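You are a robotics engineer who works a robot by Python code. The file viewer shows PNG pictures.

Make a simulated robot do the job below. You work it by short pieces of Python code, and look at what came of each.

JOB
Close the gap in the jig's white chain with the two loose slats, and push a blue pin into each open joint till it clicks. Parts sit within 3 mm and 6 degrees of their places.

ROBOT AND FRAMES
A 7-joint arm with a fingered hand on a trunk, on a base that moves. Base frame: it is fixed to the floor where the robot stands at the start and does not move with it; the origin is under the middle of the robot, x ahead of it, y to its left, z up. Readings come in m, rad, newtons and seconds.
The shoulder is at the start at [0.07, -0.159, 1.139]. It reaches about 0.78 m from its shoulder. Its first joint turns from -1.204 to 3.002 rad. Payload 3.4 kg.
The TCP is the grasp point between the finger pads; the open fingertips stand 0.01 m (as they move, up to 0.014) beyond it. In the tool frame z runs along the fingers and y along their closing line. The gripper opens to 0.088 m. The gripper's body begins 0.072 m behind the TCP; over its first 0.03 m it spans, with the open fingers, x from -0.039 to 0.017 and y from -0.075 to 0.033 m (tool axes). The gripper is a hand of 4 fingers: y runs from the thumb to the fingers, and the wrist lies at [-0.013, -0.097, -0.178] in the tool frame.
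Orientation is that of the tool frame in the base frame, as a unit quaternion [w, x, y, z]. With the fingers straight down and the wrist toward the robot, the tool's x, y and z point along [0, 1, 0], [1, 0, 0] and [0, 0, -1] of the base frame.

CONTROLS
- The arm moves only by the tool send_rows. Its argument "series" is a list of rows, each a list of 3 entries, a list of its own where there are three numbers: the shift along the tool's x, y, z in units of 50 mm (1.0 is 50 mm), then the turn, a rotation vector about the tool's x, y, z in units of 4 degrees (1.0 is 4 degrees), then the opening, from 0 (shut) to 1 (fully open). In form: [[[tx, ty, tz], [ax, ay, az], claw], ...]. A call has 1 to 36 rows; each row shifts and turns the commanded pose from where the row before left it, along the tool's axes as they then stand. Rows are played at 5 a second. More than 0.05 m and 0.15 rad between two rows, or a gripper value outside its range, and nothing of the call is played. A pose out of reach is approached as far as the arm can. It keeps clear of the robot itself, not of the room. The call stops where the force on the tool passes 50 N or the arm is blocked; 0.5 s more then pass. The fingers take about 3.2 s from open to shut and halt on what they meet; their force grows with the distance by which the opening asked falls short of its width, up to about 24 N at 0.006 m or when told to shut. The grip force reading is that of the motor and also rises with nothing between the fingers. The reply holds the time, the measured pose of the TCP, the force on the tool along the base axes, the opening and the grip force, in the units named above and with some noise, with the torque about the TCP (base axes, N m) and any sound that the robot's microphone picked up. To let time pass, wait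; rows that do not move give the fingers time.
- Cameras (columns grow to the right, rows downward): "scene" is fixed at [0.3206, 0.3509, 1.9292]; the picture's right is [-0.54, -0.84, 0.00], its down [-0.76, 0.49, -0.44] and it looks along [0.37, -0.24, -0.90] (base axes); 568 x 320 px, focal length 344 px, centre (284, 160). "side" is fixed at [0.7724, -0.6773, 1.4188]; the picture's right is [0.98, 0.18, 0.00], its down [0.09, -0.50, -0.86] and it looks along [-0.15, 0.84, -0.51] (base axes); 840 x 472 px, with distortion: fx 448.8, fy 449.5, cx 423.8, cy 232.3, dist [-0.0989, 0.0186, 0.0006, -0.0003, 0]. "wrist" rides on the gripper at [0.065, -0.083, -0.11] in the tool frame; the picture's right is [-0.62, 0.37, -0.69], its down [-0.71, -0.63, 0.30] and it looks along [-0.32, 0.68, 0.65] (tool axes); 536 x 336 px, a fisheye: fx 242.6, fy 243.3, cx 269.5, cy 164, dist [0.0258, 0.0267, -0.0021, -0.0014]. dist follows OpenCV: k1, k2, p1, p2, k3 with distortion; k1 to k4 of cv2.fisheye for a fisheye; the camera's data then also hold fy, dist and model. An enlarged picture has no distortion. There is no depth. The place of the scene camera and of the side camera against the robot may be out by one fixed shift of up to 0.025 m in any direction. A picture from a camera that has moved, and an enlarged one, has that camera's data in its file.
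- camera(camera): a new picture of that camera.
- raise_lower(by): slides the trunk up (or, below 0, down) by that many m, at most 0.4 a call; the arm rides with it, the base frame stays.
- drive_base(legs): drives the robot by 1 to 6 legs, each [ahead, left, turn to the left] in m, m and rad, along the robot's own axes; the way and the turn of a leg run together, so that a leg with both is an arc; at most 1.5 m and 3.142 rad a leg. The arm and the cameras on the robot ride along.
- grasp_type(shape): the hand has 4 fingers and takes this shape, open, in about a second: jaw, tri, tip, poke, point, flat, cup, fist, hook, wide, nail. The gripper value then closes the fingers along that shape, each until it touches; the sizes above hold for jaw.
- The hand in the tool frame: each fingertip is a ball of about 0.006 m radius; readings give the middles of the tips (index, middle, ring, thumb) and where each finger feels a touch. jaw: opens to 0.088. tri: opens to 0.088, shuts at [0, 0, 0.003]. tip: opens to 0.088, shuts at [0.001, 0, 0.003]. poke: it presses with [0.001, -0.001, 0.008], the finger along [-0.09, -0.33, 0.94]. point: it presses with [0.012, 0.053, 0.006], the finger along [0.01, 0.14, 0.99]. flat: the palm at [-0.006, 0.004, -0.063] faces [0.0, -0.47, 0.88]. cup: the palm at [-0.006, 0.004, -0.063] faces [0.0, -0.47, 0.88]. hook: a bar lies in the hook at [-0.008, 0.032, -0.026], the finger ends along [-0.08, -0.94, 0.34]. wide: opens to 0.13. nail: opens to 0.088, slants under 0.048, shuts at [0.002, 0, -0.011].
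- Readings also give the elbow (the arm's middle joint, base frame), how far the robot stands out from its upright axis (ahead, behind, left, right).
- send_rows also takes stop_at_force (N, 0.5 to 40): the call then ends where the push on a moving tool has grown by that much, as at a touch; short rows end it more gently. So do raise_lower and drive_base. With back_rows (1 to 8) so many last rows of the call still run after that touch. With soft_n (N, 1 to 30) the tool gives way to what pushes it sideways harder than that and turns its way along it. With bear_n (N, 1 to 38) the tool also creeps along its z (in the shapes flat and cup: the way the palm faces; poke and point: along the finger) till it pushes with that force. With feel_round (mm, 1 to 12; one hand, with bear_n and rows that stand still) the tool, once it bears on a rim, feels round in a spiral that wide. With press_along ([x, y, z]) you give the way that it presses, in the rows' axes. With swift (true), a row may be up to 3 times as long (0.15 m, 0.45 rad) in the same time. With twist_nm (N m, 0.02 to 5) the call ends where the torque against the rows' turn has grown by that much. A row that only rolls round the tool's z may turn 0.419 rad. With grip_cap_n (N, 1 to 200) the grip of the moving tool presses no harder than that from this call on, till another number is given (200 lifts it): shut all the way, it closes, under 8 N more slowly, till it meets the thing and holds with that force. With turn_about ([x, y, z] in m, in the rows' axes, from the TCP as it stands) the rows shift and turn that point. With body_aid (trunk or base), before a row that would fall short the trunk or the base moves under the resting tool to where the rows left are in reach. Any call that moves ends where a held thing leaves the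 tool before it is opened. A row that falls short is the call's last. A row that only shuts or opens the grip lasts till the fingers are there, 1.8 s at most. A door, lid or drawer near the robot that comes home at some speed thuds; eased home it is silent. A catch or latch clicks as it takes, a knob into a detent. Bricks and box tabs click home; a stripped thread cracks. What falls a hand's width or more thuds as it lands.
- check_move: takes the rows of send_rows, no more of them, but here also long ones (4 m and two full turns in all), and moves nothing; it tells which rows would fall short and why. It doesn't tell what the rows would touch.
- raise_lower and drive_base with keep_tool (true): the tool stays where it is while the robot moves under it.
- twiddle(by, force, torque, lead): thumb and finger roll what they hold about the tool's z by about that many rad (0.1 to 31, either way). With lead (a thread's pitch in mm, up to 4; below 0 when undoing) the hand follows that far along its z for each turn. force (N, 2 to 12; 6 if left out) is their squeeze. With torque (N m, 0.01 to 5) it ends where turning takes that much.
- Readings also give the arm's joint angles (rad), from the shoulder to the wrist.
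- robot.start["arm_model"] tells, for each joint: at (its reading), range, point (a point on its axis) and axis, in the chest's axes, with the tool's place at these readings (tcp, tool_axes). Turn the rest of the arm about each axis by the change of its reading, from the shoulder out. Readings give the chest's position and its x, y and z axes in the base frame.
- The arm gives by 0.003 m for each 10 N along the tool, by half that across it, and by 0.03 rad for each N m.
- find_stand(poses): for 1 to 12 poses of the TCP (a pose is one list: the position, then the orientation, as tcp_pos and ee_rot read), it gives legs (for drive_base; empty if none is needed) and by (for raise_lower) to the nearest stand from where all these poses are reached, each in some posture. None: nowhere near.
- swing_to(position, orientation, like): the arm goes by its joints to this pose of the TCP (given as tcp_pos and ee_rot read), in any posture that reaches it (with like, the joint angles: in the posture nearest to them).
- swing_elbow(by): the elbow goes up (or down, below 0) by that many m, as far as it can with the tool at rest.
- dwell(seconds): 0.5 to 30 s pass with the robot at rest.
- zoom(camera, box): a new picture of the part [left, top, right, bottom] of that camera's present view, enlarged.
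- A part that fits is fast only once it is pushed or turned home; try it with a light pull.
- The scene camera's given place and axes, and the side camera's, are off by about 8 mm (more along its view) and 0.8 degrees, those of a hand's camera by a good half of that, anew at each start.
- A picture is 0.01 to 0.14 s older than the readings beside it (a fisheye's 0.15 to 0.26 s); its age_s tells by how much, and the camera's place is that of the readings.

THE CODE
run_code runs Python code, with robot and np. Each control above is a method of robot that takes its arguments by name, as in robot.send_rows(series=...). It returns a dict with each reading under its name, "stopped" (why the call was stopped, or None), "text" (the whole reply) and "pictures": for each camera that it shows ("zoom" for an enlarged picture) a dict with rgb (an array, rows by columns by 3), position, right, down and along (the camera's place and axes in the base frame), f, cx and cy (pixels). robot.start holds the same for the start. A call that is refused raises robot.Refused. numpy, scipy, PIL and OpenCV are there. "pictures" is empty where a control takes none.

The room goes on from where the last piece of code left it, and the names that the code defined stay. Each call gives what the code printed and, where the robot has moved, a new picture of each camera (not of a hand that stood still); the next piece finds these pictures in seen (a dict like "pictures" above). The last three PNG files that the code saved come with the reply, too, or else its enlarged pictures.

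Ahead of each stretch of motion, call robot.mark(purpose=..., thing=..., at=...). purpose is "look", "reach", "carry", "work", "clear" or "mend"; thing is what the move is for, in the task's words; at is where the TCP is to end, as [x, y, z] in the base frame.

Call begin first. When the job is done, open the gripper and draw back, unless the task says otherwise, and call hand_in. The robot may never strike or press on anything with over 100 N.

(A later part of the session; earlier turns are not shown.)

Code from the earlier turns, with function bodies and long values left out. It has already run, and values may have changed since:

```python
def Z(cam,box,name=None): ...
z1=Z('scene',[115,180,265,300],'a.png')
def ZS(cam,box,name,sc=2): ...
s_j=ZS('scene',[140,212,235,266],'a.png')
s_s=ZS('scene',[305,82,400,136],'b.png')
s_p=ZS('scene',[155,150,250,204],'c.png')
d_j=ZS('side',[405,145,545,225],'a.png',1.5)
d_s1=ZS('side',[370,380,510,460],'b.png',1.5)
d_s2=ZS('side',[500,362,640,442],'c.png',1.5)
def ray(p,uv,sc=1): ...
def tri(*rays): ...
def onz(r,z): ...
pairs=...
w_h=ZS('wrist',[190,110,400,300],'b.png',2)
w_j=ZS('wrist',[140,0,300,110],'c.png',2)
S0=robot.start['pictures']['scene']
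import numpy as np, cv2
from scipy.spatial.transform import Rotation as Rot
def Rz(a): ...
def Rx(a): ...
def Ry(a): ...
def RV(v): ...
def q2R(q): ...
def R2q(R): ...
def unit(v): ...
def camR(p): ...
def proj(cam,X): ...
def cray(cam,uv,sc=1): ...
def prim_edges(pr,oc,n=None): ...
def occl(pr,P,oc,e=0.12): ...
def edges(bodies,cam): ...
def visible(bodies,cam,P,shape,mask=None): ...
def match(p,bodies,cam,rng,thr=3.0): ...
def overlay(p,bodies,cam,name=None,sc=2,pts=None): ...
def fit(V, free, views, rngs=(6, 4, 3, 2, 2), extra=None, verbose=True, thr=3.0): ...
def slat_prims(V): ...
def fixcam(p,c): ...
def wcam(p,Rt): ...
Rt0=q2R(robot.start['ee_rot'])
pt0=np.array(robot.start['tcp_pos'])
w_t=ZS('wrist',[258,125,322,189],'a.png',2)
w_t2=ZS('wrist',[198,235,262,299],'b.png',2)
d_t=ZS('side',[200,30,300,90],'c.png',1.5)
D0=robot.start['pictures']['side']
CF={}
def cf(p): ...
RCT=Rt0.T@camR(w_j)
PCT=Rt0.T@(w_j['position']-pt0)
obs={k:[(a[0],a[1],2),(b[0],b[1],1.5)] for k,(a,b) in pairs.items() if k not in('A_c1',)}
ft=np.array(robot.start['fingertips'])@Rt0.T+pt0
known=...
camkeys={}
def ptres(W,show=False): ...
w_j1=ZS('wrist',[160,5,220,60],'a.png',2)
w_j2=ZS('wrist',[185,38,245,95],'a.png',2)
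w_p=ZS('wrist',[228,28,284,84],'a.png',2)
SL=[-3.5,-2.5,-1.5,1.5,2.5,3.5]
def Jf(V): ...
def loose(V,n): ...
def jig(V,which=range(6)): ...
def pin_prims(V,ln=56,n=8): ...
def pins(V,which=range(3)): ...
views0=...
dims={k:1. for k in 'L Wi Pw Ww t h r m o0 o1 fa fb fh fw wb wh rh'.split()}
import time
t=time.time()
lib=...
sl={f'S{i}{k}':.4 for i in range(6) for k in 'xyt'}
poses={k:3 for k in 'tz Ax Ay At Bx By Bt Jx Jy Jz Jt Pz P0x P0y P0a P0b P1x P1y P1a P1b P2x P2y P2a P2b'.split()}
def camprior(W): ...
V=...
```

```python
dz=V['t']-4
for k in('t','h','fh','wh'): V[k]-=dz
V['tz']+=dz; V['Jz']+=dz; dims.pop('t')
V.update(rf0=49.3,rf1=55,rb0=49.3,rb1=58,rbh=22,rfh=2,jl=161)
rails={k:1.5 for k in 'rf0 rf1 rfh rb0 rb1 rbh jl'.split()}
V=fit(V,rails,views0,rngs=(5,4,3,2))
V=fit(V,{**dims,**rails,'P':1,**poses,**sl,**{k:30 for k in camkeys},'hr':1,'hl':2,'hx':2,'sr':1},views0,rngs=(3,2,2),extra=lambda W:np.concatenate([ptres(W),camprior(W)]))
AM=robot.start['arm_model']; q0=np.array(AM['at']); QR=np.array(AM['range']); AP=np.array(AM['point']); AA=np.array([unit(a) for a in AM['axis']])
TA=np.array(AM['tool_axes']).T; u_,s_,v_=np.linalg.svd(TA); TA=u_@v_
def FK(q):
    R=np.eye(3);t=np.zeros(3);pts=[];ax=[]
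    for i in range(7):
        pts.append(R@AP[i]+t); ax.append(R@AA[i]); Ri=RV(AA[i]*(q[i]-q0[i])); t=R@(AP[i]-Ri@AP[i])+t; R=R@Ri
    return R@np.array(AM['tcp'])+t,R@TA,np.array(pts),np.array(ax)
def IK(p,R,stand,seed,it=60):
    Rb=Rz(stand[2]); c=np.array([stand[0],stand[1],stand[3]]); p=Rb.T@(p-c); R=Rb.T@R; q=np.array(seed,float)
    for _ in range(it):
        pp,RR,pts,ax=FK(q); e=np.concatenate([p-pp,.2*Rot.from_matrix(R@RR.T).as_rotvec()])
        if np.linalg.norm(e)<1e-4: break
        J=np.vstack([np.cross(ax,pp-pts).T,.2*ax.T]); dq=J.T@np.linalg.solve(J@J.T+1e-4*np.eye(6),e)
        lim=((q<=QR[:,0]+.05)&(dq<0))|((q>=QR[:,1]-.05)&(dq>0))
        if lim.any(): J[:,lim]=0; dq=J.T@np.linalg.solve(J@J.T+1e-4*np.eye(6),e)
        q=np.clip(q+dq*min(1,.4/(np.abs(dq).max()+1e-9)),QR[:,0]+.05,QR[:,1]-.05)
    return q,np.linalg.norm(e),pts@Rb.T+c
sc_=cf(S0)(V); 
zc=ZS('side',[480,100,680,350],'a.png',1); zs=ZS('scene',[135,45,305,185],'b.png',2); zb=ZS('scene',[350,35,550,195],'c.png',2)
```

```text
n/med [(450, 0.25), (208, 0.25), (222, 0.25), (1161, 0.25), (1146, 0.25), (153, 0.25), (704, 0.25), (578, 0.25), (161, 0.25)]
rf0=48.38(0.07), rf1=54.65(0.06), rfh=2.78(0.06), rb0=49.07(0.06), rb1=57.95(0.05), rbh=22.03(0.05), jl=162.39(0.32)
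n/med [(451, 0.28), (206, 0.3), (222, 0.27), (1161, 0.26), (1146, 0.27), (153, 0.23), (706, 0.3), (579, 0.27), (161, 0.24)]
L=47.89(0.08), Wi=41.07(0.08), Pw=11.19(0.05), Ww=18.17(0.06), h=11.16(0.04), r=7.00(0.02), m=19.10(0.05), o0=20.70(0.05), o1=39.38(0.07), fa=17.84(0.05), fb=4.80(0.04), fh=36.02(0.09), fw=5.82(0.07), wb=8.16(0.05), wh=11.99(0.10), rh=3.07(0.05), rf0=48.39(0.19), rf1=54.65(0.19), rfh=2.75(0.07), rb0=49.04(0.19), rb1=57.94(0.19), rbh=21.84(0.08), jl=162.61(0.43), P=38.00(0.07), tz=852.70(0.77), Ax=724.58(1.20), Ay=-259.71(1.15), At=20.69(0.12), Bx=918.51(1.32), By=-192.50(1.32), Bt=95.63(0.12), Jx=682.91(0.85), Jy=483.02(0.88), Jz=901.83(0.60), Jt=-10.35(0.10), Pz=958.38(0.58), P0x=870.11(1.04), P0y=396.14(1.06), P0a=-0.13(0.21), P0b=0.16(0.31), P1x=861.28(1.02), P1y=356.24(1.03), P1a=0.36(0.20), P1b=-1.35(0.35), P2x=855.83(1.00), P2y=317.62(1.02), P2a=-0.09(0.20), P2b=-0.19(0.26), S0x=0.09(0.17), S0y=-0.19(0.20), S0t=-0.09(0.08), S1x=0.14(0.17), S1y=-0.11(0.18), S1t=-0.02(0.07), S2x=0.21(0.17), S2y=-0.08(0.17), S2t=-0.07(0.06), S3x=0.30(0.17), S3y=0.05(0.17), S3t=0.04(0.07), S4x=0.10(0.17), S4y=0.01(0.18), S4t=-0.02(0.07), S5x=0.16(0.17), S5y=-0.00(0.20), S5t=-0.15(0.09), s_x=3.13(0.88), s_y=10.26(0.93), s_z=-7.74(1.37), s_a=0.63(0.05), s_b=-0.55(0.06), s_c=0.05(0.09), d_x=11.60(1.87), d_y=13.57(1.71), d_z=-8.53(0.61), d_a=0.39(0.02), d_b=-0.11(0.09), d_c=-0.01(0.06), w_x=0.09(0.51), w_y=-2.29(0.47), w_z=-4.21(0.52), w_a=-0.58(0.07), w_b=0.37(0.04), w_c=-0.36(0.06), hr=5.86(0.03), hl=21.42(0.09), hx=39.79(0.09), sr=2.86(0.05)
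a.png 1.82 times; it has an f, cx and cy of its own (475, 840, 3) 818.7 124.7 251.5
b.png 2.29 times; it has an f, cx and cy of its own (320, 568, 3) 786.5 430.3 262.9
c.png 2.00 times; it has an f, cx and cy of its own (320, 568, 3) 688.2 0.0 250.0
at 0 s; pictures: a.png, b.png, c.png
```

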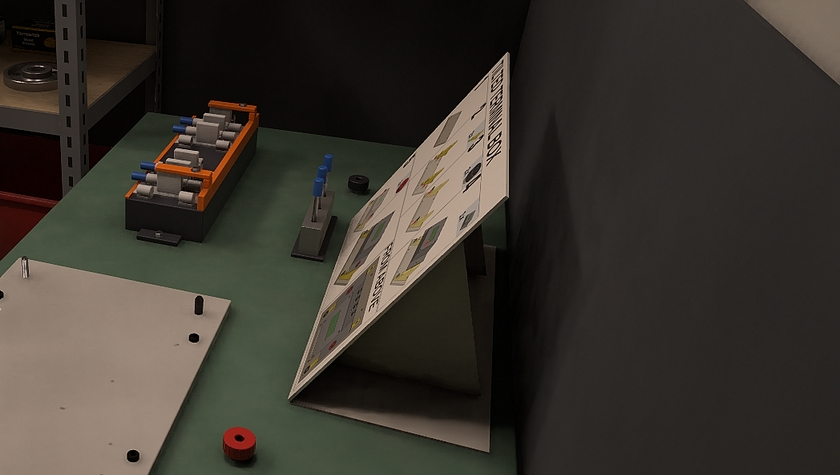

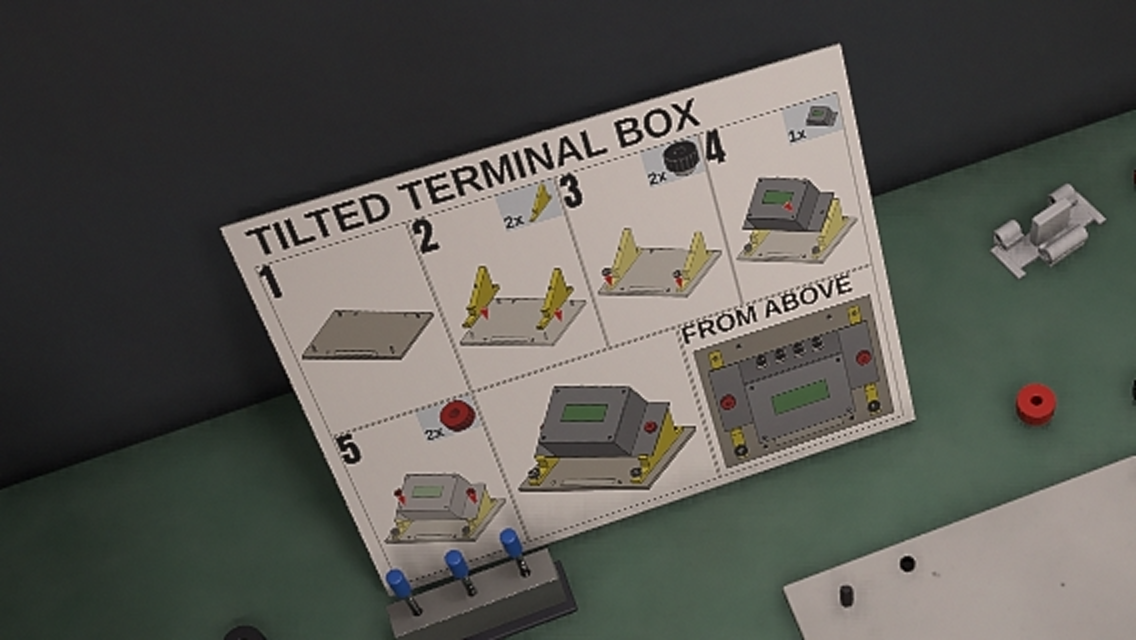

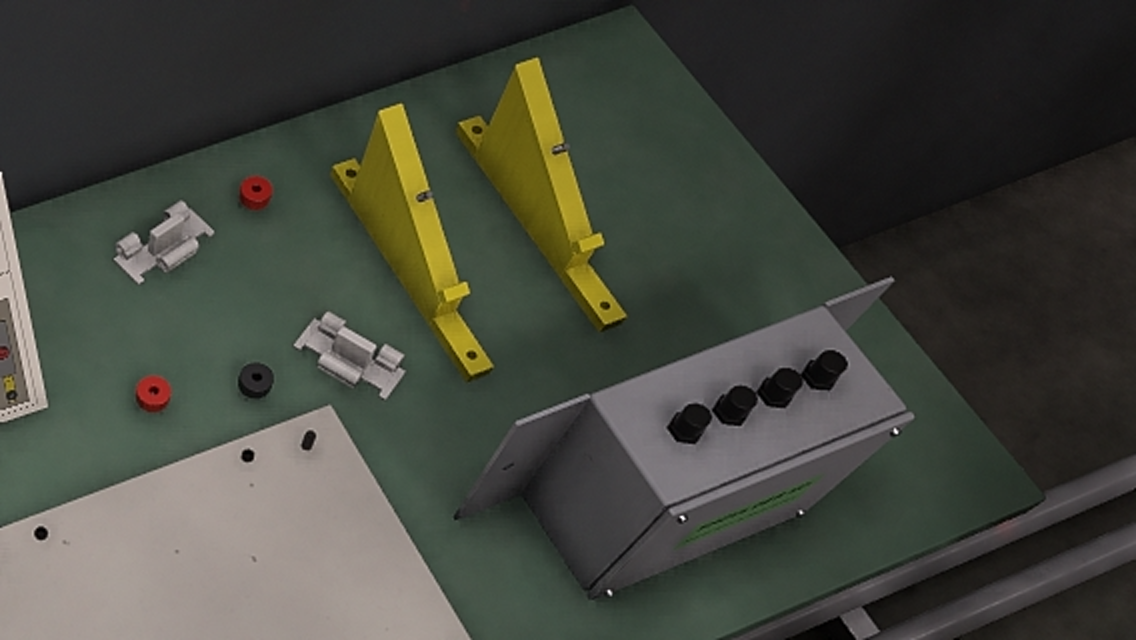

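```python
def T2(*a): return tri(*[cray(cf(p)(V),uv,sc) for p,uv,sc in a])
Jo,JR=Jf(V)
for n,a in dict(cardTL=[(zs,(221,228),2),(zc,(507,53),1)],cardTR=[(zs,(840,44),2),(zc,(507,196),1)],cardBR=[(zs,(914,418),2),(zc,(289,399),1)],flange=[(zb,(517,424),2),(D0,(312,309),1)],box=[(zb,(668,506),2),(D0,(212,322),1)]).items():
    X,e=T2(*a); print(n,X,e,'jig frame',JR.T@(X-Jo))
print('pins in jig frame',[JR.T@(b[0]-Jo) for b in pins(V)])
print('slats',[JR.T@(loose(V,n)[0]-Jo) for n in 'AB'])
zf=ZS('side',[120,0,480,330],'a.png',1.5)
zr=ZS('scene',[300,180,568,320],'b.png',2)
def down(yaw): # fingers down; yaw of tool y
    return Rz(yaw)@np.array([[0,1,0],[1,0,0],[0,0,-1.]])
def pose(p,R): return [float(x) for x in p]+R2q(R)
pA=np.array([.7246,-.2597,.884]);pB=np.array([.9185,-.1925,.884]); pJ=Jo+[0,0,.031]
for n,ps in dict(A=[pose(pA,down(-69.3))],A2=[pose(pA,down(110.7))],B=[pose(pB,down(5.6))],J=[pose(pJ,down(-100.3))],J2=[pose(pJ,down(79.7))],
   AJ=[pose(pA,down(-69.3)),pose(pJ,down(-100.3))],AJ2=[pose(pA,down(110.7)),pose(pJ,down(79.7))],BJ=[pose(pB,down(5.6)),pose(pJ,down(-100.3))],BJl=[pose(pB,down(95.6)),pose(pJ,down(-10.3))]).items():
    print(n,robot.find_stand(poses=ps)['text'])
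```

```text
cardTL [1.0622 0.3793 1.1155] [0.3, 0.3] jig frame [ 0.3917 -0.0339  0.2137]
cardTR [ 0.9779 -0.0315  1.1167] [0.2, 0.2] jig frame [ 0.3826 -0.4531  0.2149]
cardBR [ 0.8314 -0.001   0.8577] [0.5, 0.5] jig frame [ 0.2331 -0.4495 -0.0442]
flange [ 0.5513 -0.2338  1.0176] [1.6, 1.6] jig frame [-0.0007 -0.7288  0.1157]
box [ 0.4378 -0.2807  1.018 ] [1.3, 1.3] jig frame [-0.1039 -0.7953  0.1161]
pins in jig frame [array([ 0.1998, -0.0518,  0.0565]), array([ 0.1982, -0.0927,  0.0565]), array([ 0.1998, -0.1317,  0.0565])]
slats [array([ 0.1744, -0.7232, -0.0491]), array([ 0.3531, -0.6222, -0.0491])]
a.png 1.35 times; it has an f, cx and cy of its own (475, 840, 3) 605.0 601.0 336.4
b.png 2.12 times; it has an f, cx and cy of its own (320, 568, 3) 729.3 -33.9 -19.1
A legs: [[0.15, 0.0, 0.0]]
by: -0.1
A2 legs: [[0.3, 0.0, 0.0]]
by: 0.0
B legs: [[0.3, -0.075, 0.0]]
by: 0.0
J legs: [[0.375, 0.375, 0.0]]
by: 0.0
J2 legs: [[0.225, 0.3, 0.0]]
by: 0.0
AJ legs: [[0.375, 0.375, 0.0]]
by: 0.0
AJ2 legs: [[0.375, 0.15, 0.0]]
by: 0.0
BJ legs: [[0.375, 0.225, 0.0], [0.0, 0.0, 0.524]]
by: 0.0
BJl legs: None
by: None
at 0 s; pictures: scene, wrist, side, a.png, b.png
```

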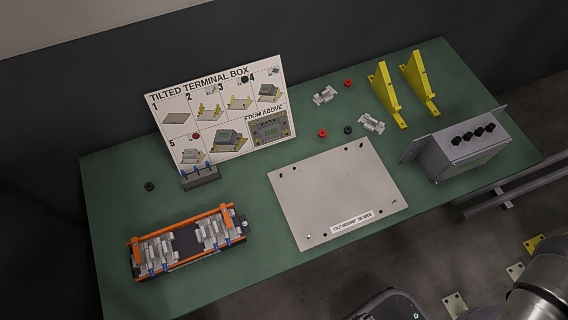

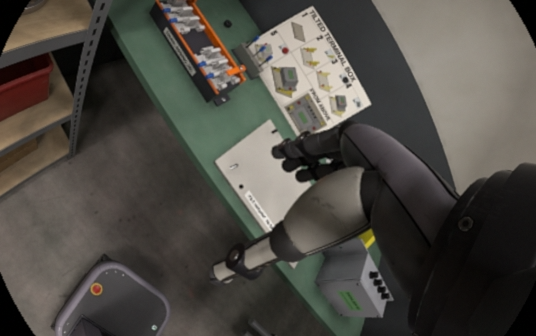

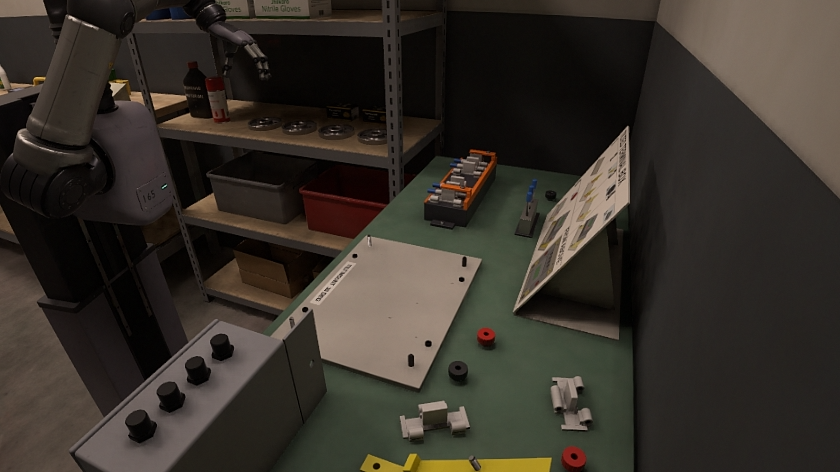

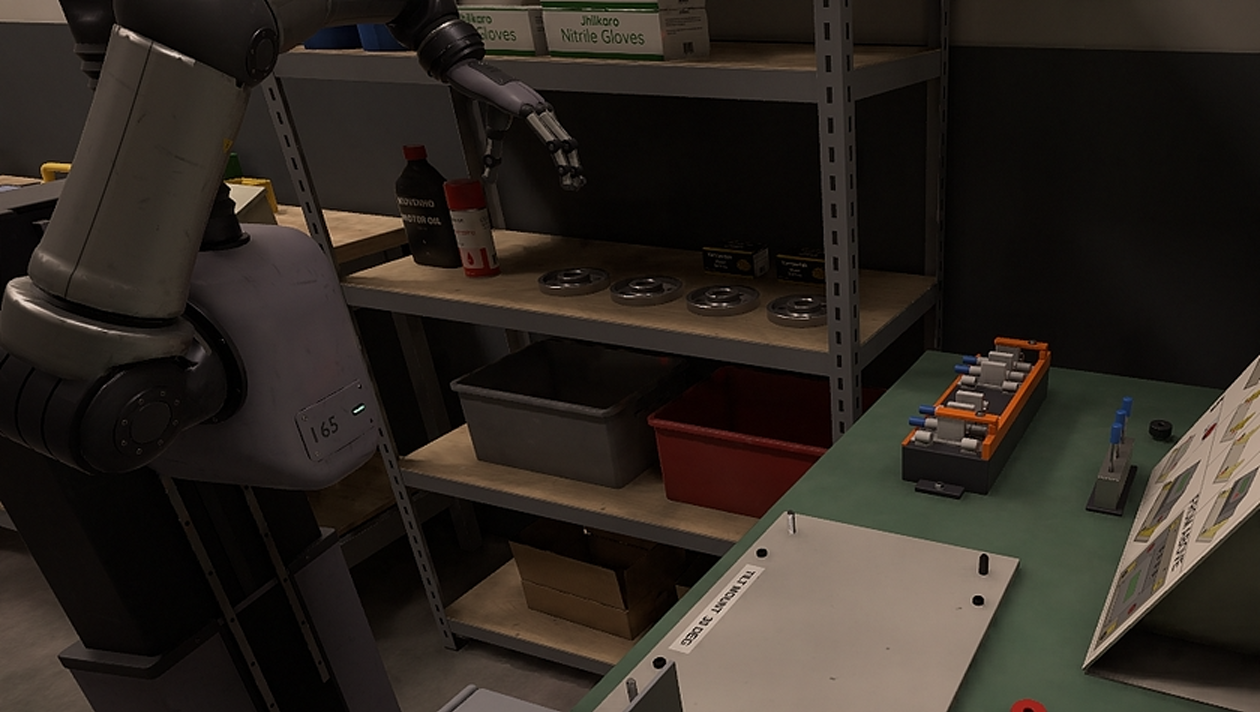

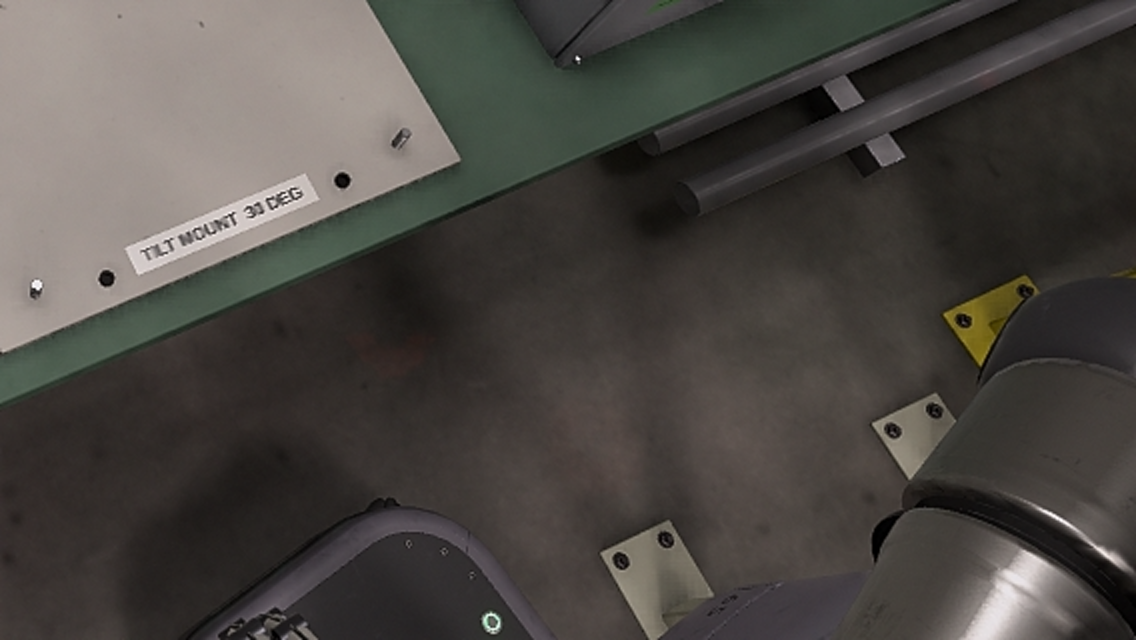

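```python
def onplane(r,n,d): o,dd=r; n=np.array(n,float); return o+dd*(d-o@n)/(dd@n)
c=cf(zf)(V)
for n,uv,ys in [('chest front',(379,440),(0,.08,.12)),('chest bottom',(310,489),(-.1,-.06)),('col front far',(337,535),(.08,.12)),('col front near',(228,668),(-.12,-.08)),('col back near',(60,660),(-.12,-.08)),('col low far',(408,700),(.08,.12)),('head',(88,85),(0,))]:
    print(n,[onplane(cray(c,uv,1.5),[0,1,0],y) for y in ys])
print('shelf foot',onplane(cray(c,(450,645),1.5),[0,0,1],0))
c=cf(zr)(V)
for n,uv,z in [('edge',(0,390),.853),('edge',(650,125),.853),('boll',(670,520),0),('boll',(600,552),0),('pipe',(680,190),.05)]:
    X=onplane(cray(c,uv,2),[0,0,1],z); print(n,X,JR.T@(X-Jo))
def relrows(p,R,targets,claw=.3):
    rows=[]
    for p2,R2 in targets:
        rows.append([list(map(float,R.T@(p2-p)/.05)),list(map(float,np.degrees(Rot.from_matrix(R.T@R2).as_rotvec())/4)),claw]); p,R=p2,R2
    return rows
def JP(u,v,z): X=Jo+JR@np.array([u,v,0]); X[2]=z; return X
def standJ(u,v,h,z=1.1387): X=JP(u,v,0); return (X[0],X[1],h+V['Jt'],z)
def chk(stand,targets):
    Rb=Rz(stand[2]); c=np.array([stand[0],stand[1],stand[3]-1.1387])
    return robot.check_move(series=relrows(pt0,Rt0,[(Rb.T@(p-c),Rb.T@R) for p,R in targets]))
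up=np.array([0,0,.1])
def seqS(yA):
    RA=down(110.7+yA);RJ=down(79.65+yA);RB=down(5.6);RJB=down(-100.35); jA=JP(0,.019,.933); jB=JP(0,-.019,.933)
    return [(pA+up,RA),(pA,RA),(pA+up,RA),(jA+up*.5,RJ),(jA,RJ),(pB+up,RB),(pB,RB),(jB+up*.5,RJB),(jB,RJB)]
r=chk(standJ(-.32,-.3,30),seqS(180)); print(r)
```

```text
chest front [array([0.1625, 0.    , 1.0312]), array([0.0876, 0.08  , 0.9855]), array([0.0502, 0.12  , 0.9626])]
chest bottom [array([ 0.1737, -0.1   ,  1.035 ]), array([ 0.1304, -0.06  ,  1.0084])]
col front far [array([-0.0083,  0.08  ,  0.8562]), array([-0.0509,  0.12  ,  0.8264])]
col front near [array([ 0.0254, -0.12  ,  0.8335]), array([-0.0304, -0.08  ,  0.791 ])]
col back near [array([-0.1793, -0.12  ,  0.8122]), array([-0.2501, -0.08  ,  0.7682])]
col low far [array([0.0059, 0.08  , 0.6086]), array([-0.0359,  0.12  ,  0.5655])]
head [array([0.0007, 0.    , 1.3326])]
shelf foot [-0.6084  0.8365  0.    ]
edge [0.4624 0.2263 0.853 ] [-0.1708 -0.2922 -0.0488]
edge [ 0.3578 -0.3064  0.853 ] [-0.178  -0.835  -0.0488]
boll [-0.001 -0.489  0.   ] [-0.4982 -1.079  -0.9018]
boll [ 0.0184 -0.3907  0.    ] [-0.4968 -0.9789 -0.9018]
pipe [ 0.2962 -0.7757  0.05  ] [-0.1544 -1.3077 -0.8518]
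{'stopped': None, 'text': 'would fall short: row 1, 2, 3, 4, 6, 7 (row 1: joint 4 at its end (1 is at the shoulder); short by 0.578 m and 0.995 rad; another posture of the arm reaches the last pose; with body_aid the robot looks for a place from which the rows are in reach)\nfingertips at the last pose, as now bent (base frame): [[0.396, 0.038, 0.93], [0.384, 0.044, 0.929], [0.372, 0.051, 0.932], [0.442, 0.126, 0.931]]', 'would fall short': 'row 1, 2, 3, 4, 6, 7 (row 1: joint 4 at its end (1 is at the shoulder); short by 0.578 m and 0.995 rad; another posture of the arm reaches the last pose; with body_aid the robot looks for a place from which the rows are in reach)', 'fingertips at the last pose, as now bent (base frame)': [[0.396, 0.038, 0.93], [0.384, 0.044, 0.929], [0.372, 0.051, 0.932], [0.442, 0.126, 0.931]], 'pictures': {}}
at 0 s; pictures: scene, wrist, side
```

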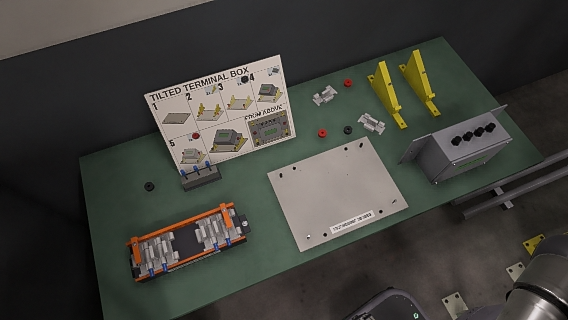

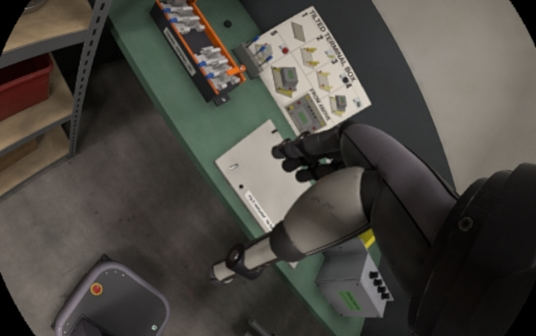

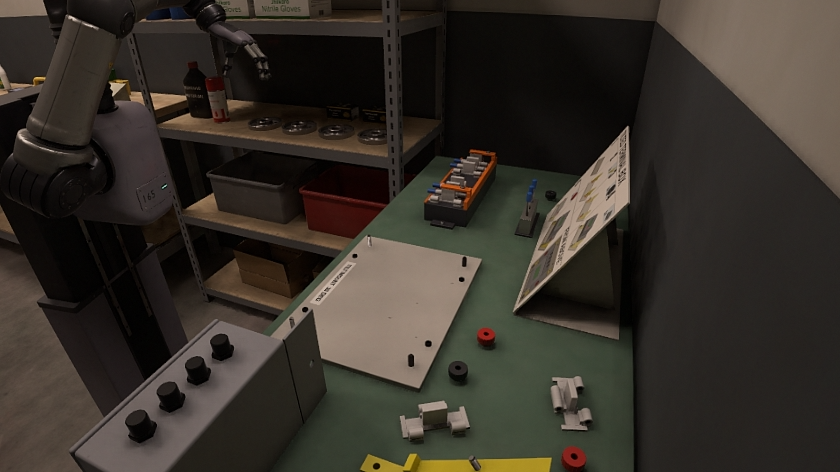

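```python
def viaB(stand,xyz,yaw): return (Rz(stand[2])@np.array(xyz)+[stand[0],stand[1],0],down(yaw+stand[2]))
def seqS(st,yA):
    RA=down(110.7+yA);RJ=down(79.65+yA);RB=down(5.6);RJB=down(-100.35); jA=JP(0,.019,.933); jB=JP(0,-.019,.933)
    return [viaB(st,[.45,0,1.15],-10 if yA else 20),(pA+up,RA),(pA,RA),(pA+up,RA),(JP(.12,-.35,1.0),down(95+yA)),(jA+up*.5,RJ),(jA,RJ),(pB+up,RB),(pB,RB),(jB+up*.5,RJB),(jB,RJB)]
for st in [(-.29,-.24,10),(-.3,-.26,20),(-.32,-.28,30),(-.34,-.32,45)]:
  for z in (1.1387,):
    for yA in(0,180):
        s=standJ(*st,z)
        try: print(st,z,yA,chk(s,seqS(s,yA))['text'].split('\n')[0])
        except robot.Refused as e: print(e)
rs=np.random.RandomState(0)
def allIK(p,R,st,n=60):
    out=[]
    for i in range(n):
        q,e,pts=IK(p,R,st,rs.uniform(QR[:,0],QR[:,1]))
        if e<1e-3: out.append((q,pts))
    return sorted(out,key=lambda a:(a[0][5]>0,a[1][3][2]))
s=standJ(-.3,-.26,20)
for n,(p,R) in dict(A=(pA,down(-69.3)),J=(JP(0,.019,.933),down(-100.35)),B=(pB,down(5.6))).items():
    print(n)
    for q,pts in allIK(p,R,s,40)[::3]: print('  ',q.round(2),'elbow',pts[3].round(2))
```

```text
(-0.29, -0.24, 10) 1.1387 0 would fall short: row 2, 3, 4, 5, 6, 8, 9, 10 (row 2: joint 7 at its end (1 is at the shoulder); short by 0.435 m and 1.187 rad; another posture of the arm reaches the last pose; with body_aid the robot looks for a place from which the rows are in reach)
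(-0.29, -0.24, 10) 1.1387 180 would fall short: row 6, 7, 8, 9, 10 (row 6: joint 2, 6 at its end (1 is at the shoulder); short by 0.035 m and 0.017 rad; another posture of the arm reaches the last pose; with body_aid the robot looks for a place from which the rows are in reach)
(-0.3, -0.26, 20) 1.1387 0 would fall short: row 2, 3, 4, 5, 6, 8, 9, 10 (row 2: joint 7 at its end (1 is at the shoulder); short by 0.466 m and 1.03 rad; another posture of the arm reaches the last pose; with body_aid the robot looks for a place from which the rows are in reach)
(-0.3, -0.26, 20) 1.1387 180 would fall short: row 5, 6, 7, 8, 9, 10 (row 5: joint 3, 6 at its end (1 is at the shoulder); short by 0.133 m and 0.105 rad; another posture of the arm reaches the last pose; with body_aid the robot looks for a place from which the rows are in reach)
(-0.32, -0.28, 30) 1.1387 0 would fall short: row 2, 3, 4, 5, 6, 8, 9, 10 (row 2: joint 7 at its end (1 is at the shoulder); short by 0.496 m and 0.89 rad; another posture of the arm reaches the last pose; with body_aid the robot looks for a place from which the rows are in reach)
(-0.32, -0.28, 30) 1.1387 180 would fall short: row 5, 6, 7, 8, 9, 10 (row 5: joint 3, 6 at its end (1 is at the shoulder); short by 0.099 m and 0.07 rad; another posture of the arm reaches the last pose; with body_aid the robot looks for a place from which the rows are in reach)
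(-0.34, -0.32, 45) 1.1387 0 would fall short: row 2, 3, 4, 5, 6 (row 2: joint 7 at its end (1 is at the shoulder); short by 0.521 m and 0.663 rad; another posture of the arm reaches the last pose; with body_aid the robot looks for a place from which the rows are in reach)
(-0.34, -0.32, 45) 1.1387 180 would fall short: row 2, 3, 4, 5 (row 2: joint 4 at its end (1 is at the shoulder); short by 0.533 m and 1.152 rad; another posture of the arm reaches the last pose; with body_aid the robot looks for a place from which the rows are in reach)
A
   [ 0.42  0.3  -2.02  1.8   2.79 -1.57  0.04] elbow [0.57 0.05 0.91]
   [ 2.9   0.85 -0.9   1.8  -2.01 -0.4   2.07] elbow [ 0.53 -0.08  1.3 ]
   [-0.44  2.4   2.25  1.8  -2.1  -0.26  2.31] elbow [ 0.57 -0.05  1.3 ]
   [ 0.68  0.2  -1.88  1.8  -0.56  1.46  2.95] elbow [0.62 0.09 0.93]
   [ 2.43  2.21  0.93  1.8   0.57  1.46 -2.08] elbow [ 0.4  -0.11  1.02]
   [ 1.1   1.97  1.62  1.8   0.95  1.02 -1.6 ] elbow [ 0.41 -0.14  1.18]
   [ 2.86  0.83 -0.89  1.8   1.12  0.37 -1.03] elbow [ 0.54 -0.07  1.3 ]
   [ 2.78  0.79 -0.89  1.8   1.1   0.32 -0.94] elbow [ 0.55 -0.06  1.3 ]
J
B
   [ 0.66  0.67 -2.48  1.02 -2.67 -1.46 -0.77] elbow [ 0.61 -0.02  0.99]
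   [ 0.71  0.63 -2.41  1.02 -2.76 -1.48 -0.82] elbow [ 0.62 -0.01  0.99]
   [ 1.34  0.37 -1.57  1.02  2.43 -1.39 -1.4 ] elbow [0.7  0.05 1.08]
   [ 1.52  0.39 -1.34  1.02  2.17 -1.27 -1.51] elbow [0.7  0.05 1.12]
   [ 2.15  1.29  0.41  1.02 -0.67 -0.6  -0.68] elbow [ 0.57 -0.11  1.17]
   [-1.1   2.45  2.52  1.03  1.2  -0.76 -1.58] elbow [ 0.66 -0.02  1.21]
   [ 1.3   0.37 -1.62  1.02 -0.64  1.41  1.77] elbow [0.7  0.05 1.07]
   [ 1.68  0.44 -1.13  1.02 -1.23  1.13  1.56] elbow [0.7  0.04 1.15]
   [2.17 1.27 0.36 1.02 2.52 0.59 2.44] elbow [ 0.57 -0.11  1.17]
   [-1.1   2.45  2.52  1.03 -1.94  0.76  1.56] elbow [ 0.66 -0.02  1.21]
at 0 s; pictures: scene, wrist, side
```

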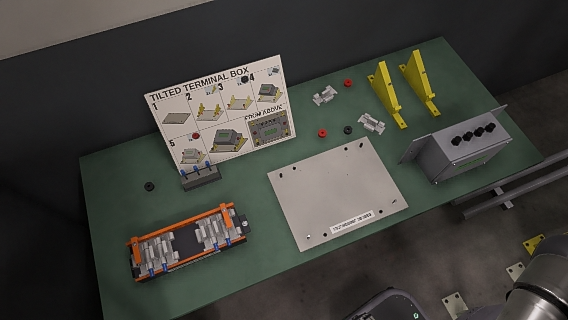

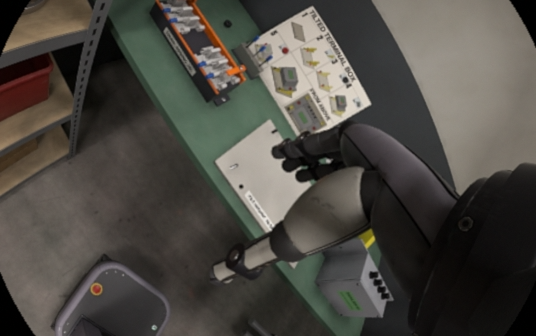

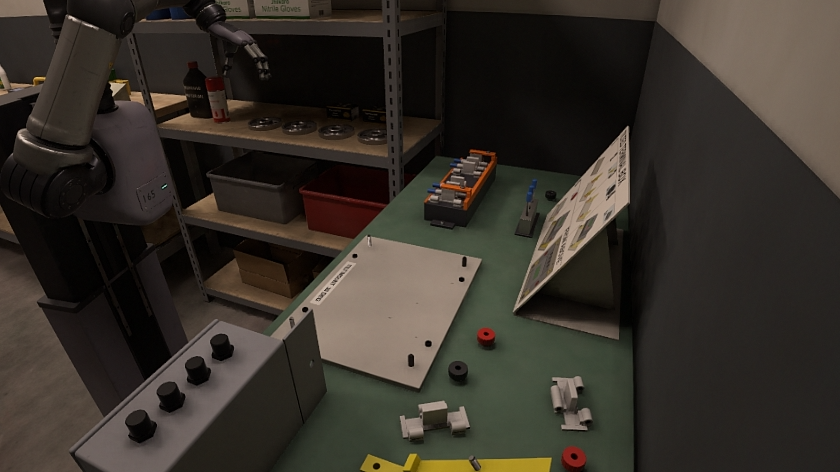

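```python
def seqS(st,yA=180):
    RA=down(110.7+yA);RJ=down(79.65+yA);RB=down(5.6);RJB=down(-100.35); jA=JP(0,.019,.933); jB=JP(0,-.019,.933)
    dz=st[3]-1.1387
    return [viaB(st,[.45,0,1.15+dz],-25),viaB(st,[.45,-.35,1.08],-65),(pA+up,RA),(pA,RA),(pA+up,RA),(JP(.16,-.35,1.0),down(95+yA)),(jA+up*.4,RJ),(jA,RJ),(JP(.16,-.35,1.0),down(-50)),(pB+up*.7,RB),(pB,RB)]
for z in (1.1387,1.20):
  for h in (30,40,50,60,70):
    for su,sv in [(-.18,-.36),(-.18,-.40)]:
        o=Rz(h)@[.07,-.159,0]; s=standJ(su-o[0],sv-o[1],h,z)
        try: print(z,h,su,sv,chk(s,seqS(s))['text'].split('\n')[0][:150])
        except robot.Refused as e: print(e)
```

```text
1.1387 30 -0.18 -0.36 would fall short: row 6, 7, 8, 9, 10, 11 (row 6: joint 3, 6 at its end (1 is at the shoulder); short by 0.088 m and 0.07 rad; another posture of the a
1.1387 30 -0.18 -0.4 would fall short: row 6, 7, 8, 9, 10, 11 (row 6: joint 3, 6 at its end (1 is at the shoulder); short by 0.121 m and 0.087 rad; another posture of the 
1.1387 40 -0.18 -0.36 would fall short: row 6, 7, 8, 9, 10, 11 (row 6: joint 3, 6 at its end (1 is at the shoulder); short by 0.053 m and 0.035 rad; another posture of the 
1.1387 40 -0.18 -0.4 would fall short: row 6, 7, 8, 9, 10, 11 (row 6: joint 3, 6 at its end (1 is at the shoulder); short by 0.089 m and 0.07 rad; another posture of the a
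1.1387 50 -0.18 -0.36 would fall short: row 6, 7, 8, 9, 10, 11 (row 6: joint 3, 6 at its end (1 is at the shoulder); short by 0.013 m and 0.017 rad; another posture of the 
1.1387 50 -0.18 -0.4 would fall short: row 6, 7, 8, 9, 10, 11 (row 6: joint 3, 6 at its end (1 is at the shoulder); short by 0.051 m and 0.035 rad; another posture of the 
1.1387 60 -0.18 -0.36 would fall short: row 3, 4, 6, 7, 8, 9, 10, 11 (row 3: joint 6 at its end (1 is at the shoulder); short by 0.521 m and 0.82 rad; another posture of th
1.1387 60 -0.18 -0.4 would fall short: row 3, 4, 5, 6, 7, 8, 9, 10, 11 (row 3: joint 6 at its end (1 is at the shoulder); short by 0.484 m and 0.803 rad; another posture o
1.1387 70 -0.18 -0.36 would fall short: row 3, 4, 5, 6, 7 (row 3: joint 1, 6 at its end (1 is at the shoulder); short by 0.586 m and 0.995 rad; another posture of the arm r
1.1387 70 -0.18 -0.4 would fall short: row 3, 4, 5, 6, 7, 9, 10, 11 (row 3: joint 1, 6 at its end (1 is at the shoulder); short by 0.546 m and 0.977 rad; another posture o
1.2 30 -0.18 -0.36 would fall short: row 10, 11 (row 10: joint 7 at its end (1 is at the shoulder); short by 0.068 m and 0.192 rad; another posture of the arm reaches th
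1.2 30 -0.18 -0.4 every row is in reach
1.2 40 -0.18 -0.36 would fall short: row 6, 7, 8, 9, 10, 11 (row 6: joint 6 at its end (1 is at the shoulder); short by 0.032 m and 0.017 rad; another posture of the arm
1.2 40 -0.18 -0.4 would fall short: row 6, 7, 8, 9, 10, 11 (row 6: joint 6 at its end (1 is at the shoulder); short by 0.069 m and 0.052 rad; another posture of the arm
1.2 50 -0.18 -0.36 would fall short: row 7, 8, 9, 10, 11 (row 7: joint 3, 6 at its end (1 is at the shoulder); short by 0.387 m and 0.262 rad; another posture of the arm
1.2 50 -0.18 -0.4 would fall short: row 6, 7, 8, 9, 10, 11 (row 6: joint 3, 6 at its end (1 is at the shoulder); short by 0.025 m and 0.017 rad; another posture of the 
1.2 60 -0.18 -0.36 would fall short: row 3, 4, 5, 6, 7, 8, 9 (row 3: joint 2 at its end (1 is at the shoulder); short by 0.221 m and 0.349 rad; another posture of the ar
1.2 60 -0.18 -0.4 would fall short: row 3, 4, 5, 6, 7, 8, 9 (row 3: joint 2 at its end (1 is at the shoulder); short by 0.173 m and 0.279 rad; another posture of the ar
1.2 70 -0.18 -0.36 would fall short: row 3, 4, 5, 6, 7, 8, 9 (row 3: joint 2 at its end (1 is at the shoulder); short by 0.318 m and 0.524 rad; another posture of the ar
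1.2 70 -0.18 -0.4 would fall short: row 3, 4, 5, 6, 7, 8, 9 (row 3: joint 2 at its end (1 is at the shoulder); short by 0.272 m and 0.489 rad; another posture of the ar
at 0 s; pictures: scene, wrist, side
```

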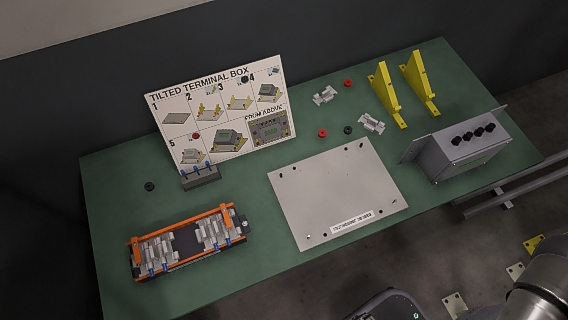

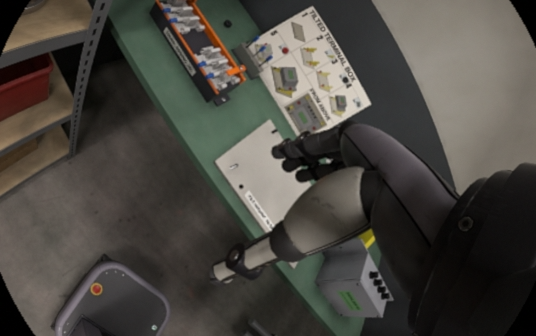

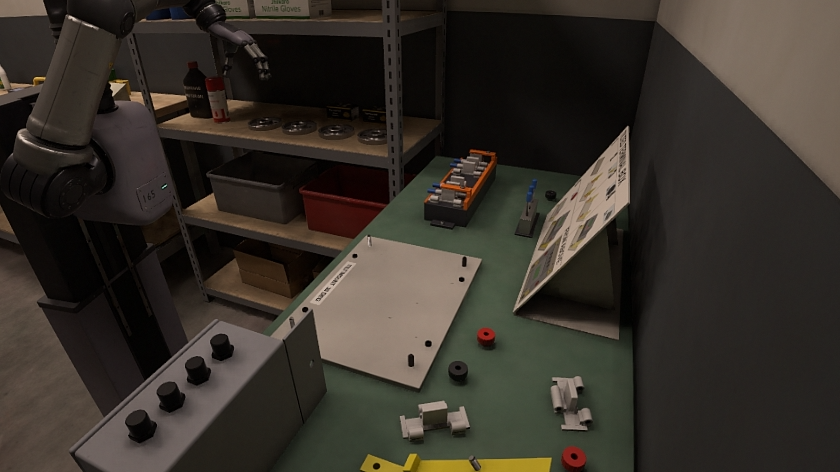

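```python
def selfmotion(p,R,st,seed=None):
    # trace the elbow's circle on the start posture's branch
    sol=None
    for sd in ([seed] if seed is not None else [])+[[2.3,.3,1.3,1.2,1.5,1.5,-1.5],[1.8,1.2,1.3,1.4,1.,1.,-1.5],[1.,.4,.5,1.4,1.,1.,-1.],[1.8,.5,1.3,1.2,1.,1.5,0],[.8,.3,.3,1.2,0,1.,0]]:
        q,e,pts=IK(p,R,st,sd,40)
        if e<1e-3 and q[5]>0 and q[2]>-.9: sol=q;break
    if sol is None: return []
    out=[(sol,pts)]
    for sg in(1,-1):
        q=sol.copy(); last=None
        for k in range(30):
            pp,RR,pts,ax=FK(q); n=np.linalg.svd(np.vstack([np.cross(ax,pp-pts).T,.2*ax.T]))[2][-1]
            n=n*sg if last is None else n*np.sign(n@last); last=n
            q2,e,pts=IK(p,R,st,q+.15*n,6)
            if e>1e-3 or np.linalg.norm(q2-q)<.05: break
            q=q2; out.append((q,pts))
    return out
def margin(q): return min((q-QR[:,0]).min(),(QR[:,1]-q).min())
def best(p,R,st):
    o=selfmotion(p,R,st)
    if not o: return None
    return max(o,key=lambda a:min(margin(a[0]),abs(a[0][5])))
t=time.time()
for z in (1.1387,1.21):
  for h in (25,45,65):
    for su,sv in [(-.17,-.22),(-.17,-.35),(-.17,-.40)]:
        o=Rz(h)@[.07,-.159,0]; s=standJ(su-o[0],sv-o[1],h,z); line=f'{z} {h} {su} {sv} '
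        for n,(p,R) in dict(A=(pA,down(-69.3)),J=(JP(0,-.019,.933),down(-100.35)),Ju=(JP(0,-.019,.985),down(-100.35)),B=(pB,down(5.6))).items():
            b=best(p,R,s); line+=f' {n}:'+('--' if b is None else f'{margin(b[0]):.2f}'+(str(b[0].round(2)) if n=='Ju' else ''))
        print(line)
print(time.time()-t)
```

```text
1.1387 25 -0.17 -0.22  A:0.64 J:0.43 Ju:0.43[2.43 0.15 0.88 2.09 2.41 1.49 0.16] B:--
1.1387 25 -0.17 -0.35  A:0.49 J:0.27 Ju:0.24[ 2.18 -0.16  1.03  1.51  2.41  1.73  0.15] B:0.87
1.1387 25 -0.17 -0.4  A:0.49 J:0.13 Ju:0.12[ 2.01 -0.28  1.12  1.21  2.3   1.89  0.15] B:0.95
1.1387 45 -0.17 -0.22  A:0.42 J:0.43 Ju:0.43[2.52 0.34 0.58 2.09 2.43 1.47 0.14] B:--
1.1387 45 -0.17 -0.35  A:0.28 J:0.42 Ju:0.32[2.27 0.03 0.68 1.51 2.54 1.64 0.05] B:--
1.1387 45 -0.17 -0.4  A:0.24 J:0.30 Ju:0.24[ 2.14 -0.09  0.71  1.21  2.54  1.76  0.  ] B:--
1.1387 65 -0.17 -0.22  A:0.25 J:0.43 Ju:0.38[2.59 0.71 0.4  2.09 2.31 1.6  0.27] B:--
1.1387 65 -0.17 -0.35  A:0.49 J:0.41 Ju:0.34[2.29 0.33 0.49 1.51 2.51 1.66 0.08] B:--
1.1387 65 -0.17 -0.4  A:0.37 J:0.32 Ju:0.26[ 2.17  0.17  0.46  1.21  2.59  1.74 -0.03] B:--
1.21 25 -0.17 -0.22  A:0.65 J:0.49 Ju:0.44[2.23 0.09 0.82 2.08 2.26 1.37 0.27] B:--
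1.21 25 -0.17 -0.35  A:0.64 J:0.28 Ju:0.27[ 1.89 -0.13  1.09  1.5   2.16  1.72  0.28] B:0.71
1.21 25 -0.17 -0.4  A:0.63 J:0.13 Ju:0.12[ 1.79 -0.28  1.14  1.19  2.1   1.84  0.21] B:0.96
1.21 45 -0.17 -0.22  A:0.45 J:0.49 Ju:0.44[2.38 0.2  0.47 2.08 2.41 1.24 0.14] B:--
1.21 45 -0.17 -0.35  A:0.45 J:0.45 Ju:0.44[2.06 0.06 0.73 1.5  2.39 1.56 0.15] B:0.71
1.21 45 -0.17 -0.4  A:0.46 J:0.35 Ju:0.31[ 1.93 -0.05  0.79  1.19  2.36  1.7   0.09] B:0.98
1.21 65 -0.17 -0.22  A:0.60 J:0.49 Ju:0.44[2.47 0.41 0.18 2.08 2.42 1.22 0.12] B:--
1.21 65 -0.17 -0.35  A:0.43 J:0.50 Ju:0.43[2.09 0.38 0.58 1.5  2.37 1.57 0.16] B:0.71
1.21 65 -0.17 -0.4  A:0.39 J:0.42 Ju:0.35[2.01 0.18 0.49 1.19 2.52 1.63 0.01] B:--
1.524395227432251
at 0 s; pictures: none, as the robot has not moved
```

```python
def horiz(roll): # z along the pin; roll 0: tool x up; roll +90: tool y down (wrist above)
    return JR@Rx(roll)@np.array([[0,0,1],[0,-1,0],[1,0,0.]])
print(JR.T@horiz(90))
for z in (1.1387,1.205):
  for h in (0,25,45):
    for su,sv in [(-.36,-.25),(-.38,-.15),(-.33,-.33)]:
        o=Rz(h)@[.07,-.159,0]; s=standJ(su-o[0],sv-o[1],h,z); line=f'{z} {h} {su} {sv} pick'
        for y in (-90,-45,0,45,90):
            b=best(JP(.2,-.052,.98),down(y-10.35),s); line+=' '+('--  ' if b is None else f'{margin(b[0]):.2f}')
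        line+=' | ins'
        for ro in (-45,0,45,90,135,180):
            b=best(JP(-.15,.038,.913),horiz(ro),s); line+=' '+('--  ' if b is None else f'{margin(b[0]):.2f}')
        print(line)
o=Rz(25)@[.07,-.159,0]; s=standJ(-.36-o[0],-.25-o[1],25,1.205)
for ro in (-45,0,45,90,135,180):
    print(ro)
    for q,pts in allIK(JP(-.15,.0,.913),horiz(ro),s,40)[::2]:
        if q[5]>0: print('  ',q.round(2),'elbow',(JR.T@(pts[3]-Jo)).round(2))
```

```text
[[ 0.  0.  1.]
 [-1. -0. -0.]
 [ 0. -1.  0.]]
1.1387 0 -0.36 -0.25 pick --   0.33 0.65 --   --   | ins 0.24 0.12 0.13 0.30 0.17 0.11
1.1387 0 -0.38 -0.15 pick --   0.58 0.84 --   --   | ins 0.46 0.37 0.34 0.05 --   --  
1.1387 0 -0.33 -0.33 pick --   0.05 0.45 0.08 0.28 | ins --   --   --   0.08 0.34 0.07
1.1387 25 -0.36 -0.25 pick --   0.63 1.00 --   --   | ins 0.20 0.05 0.06 0.24 0.17 0.10
1.1387 25 -0.38 -0.15 pick --   0.80 0.86 --   --   | ins 0.26 0.21 0.17 0.05 --   --  
1.1387 25 -0.33 -0.33 pick --   0.45 0.84 0.08 --   | ins --   --   --   0.12 0.11 0.07
1.1387 45 -0.36 -0.25 pick --   0.79 0.93 --   --   | ins 0.07 --   0.25 0.25 0.17 0.11
1.1387 45 -0.38 -0.15 pick --   0.79 0.82 --   --   | ins 0.05 0.14 0.34 0.05 --   --  
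1.1387 45 -0.33 -0.33 pick --   0.54 0.93 0.08 --   | ins --   --   0.09 0.34 0.29 0.07
1.205 0 -0.36 -0.25 pick --   0.32 0.65 --   --   | ins 0.17 0.10 0.19 0.40 0.33 0.20
1.205 0 -0.38 -0.15 pick --   0.58 0.87 --   --   | ins 0.36 0.36 0.42 0.12 0.09 0.26
1.205 0 -0.33 -0.33 pick --   0.05 0.45 0.10 0.24 | ins --   --   --   0.16 0.42 0.16
1.205 25 -0.36 -0.25 pick --   0.67 1.02 --   --   | ins 0.13 0.05 0.05 0.22 0.21 0.19
1.205 25 -0.38 -0.15 pick --   0.86 0.90 --   --   | ins 0.18 0.16 0.17 0.15 0.09 0.26
1.205 25 -0.33 -0.33 pick --   0.46 0.85 0.10 0.27 | ins --   --   --   0.11 0.11 0.16
1.205 45 -0.36 -0.25 pick --   0.77 1.02 --   --   | ins --   --   0.22 0.24 0.33 0.20
1.205 45 -0.38 -0.15 pick --   0.94 0.90 --   --   | ins --   0.14 0.33 0.14 0.09 0.26
1.205 45 -0.33 -0.33 pick --   0.50 0.99 0.10 --   | ins --   --   0.11 0.31 0.27 0.05
-45
   [-0.04 -0.04  2.18  1.34 -2.02  1.96 -0.61] elbow [-0.37 -0.22  0.02]
   [-0.04 -0.04  2.18  1.34 -2.02  1.96 -0.61] elbow [-0.37 -0.22  0.02]
0
   [-0.09 -0.19  2.27  1.47 -1.75  1.96  0.02] elbow [-0.4  -0.19  0.03]
   [-0.09 -0.19  2.27  1.47 -1.75  1.96  0.02] elbow [-0.4  -0.19  0.03]
   [-0.25 -0.34  2.46  1.47 -1.98  1.76  0.08] elbow [-0.45 -0.17  0.05]
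45
   [-0.05 -0.07  2.16  1.79 -1.28  1.95  0.57] elbow [-0.38 -0.21  0.03]
   [ 1.55 -0.29  0.77  1.79  1.3   1.93  2.22] elbow [-0.16 -0.05  0.28]
   [ 1.62 -0.35  0.72  1.79  1.37  1.85  2.24] elbow [-0.18 -0.04  0.29]
90
   [-0.2   0.05  2.22  2.12 -1.02  1.6   1.11] elbow [-0.4  -0.26  0.03]
   [-0.62 -0.35  2.46  2.12 -1.31  1.09  0.89] elbow [-0.53 -0.2   0.08]
   [ 1.59 -0.07  0.82  2.12  0.83  1.82  2.83] elbow [-0.12 -0.1   0.29]
   [ 1.74 -0.21  0.74  2.12  0.97  1.66  2.95] elbow [-0.15 -0.07  0.33]
135
   [ 1.14  0.42  0.98  2.29 -0.26  1.88  2.91] elbow [-0.11 -0.23  0.18]
   [ 1.67 -0.13  0.58  2.29  0.35  1.84 -2.62] elbow [-0.13 -0.09  0.31]
   [ 1.79 -0.33  0.51  2.29  0.51  1.75 -2.41] elbow [-0.17 -0.05  0.34]
   [ 1.8  -0.35  0.5   2.29  0.53  1.74 -2.39] elbow [-0.17 -0.04  0.34]
180
   [ 0.96  0.53  0.92  2.16 -0.97  1.79 -2.8 ] elbow [-0.13 -0.28  0.14]
   [ 1.12  0.4   0.75  2.16 -0.82  1.94 -2.67] elbow [-0.11 -0.24  0.17]
at 0 s; pictures: none, as the robot has not moved
```

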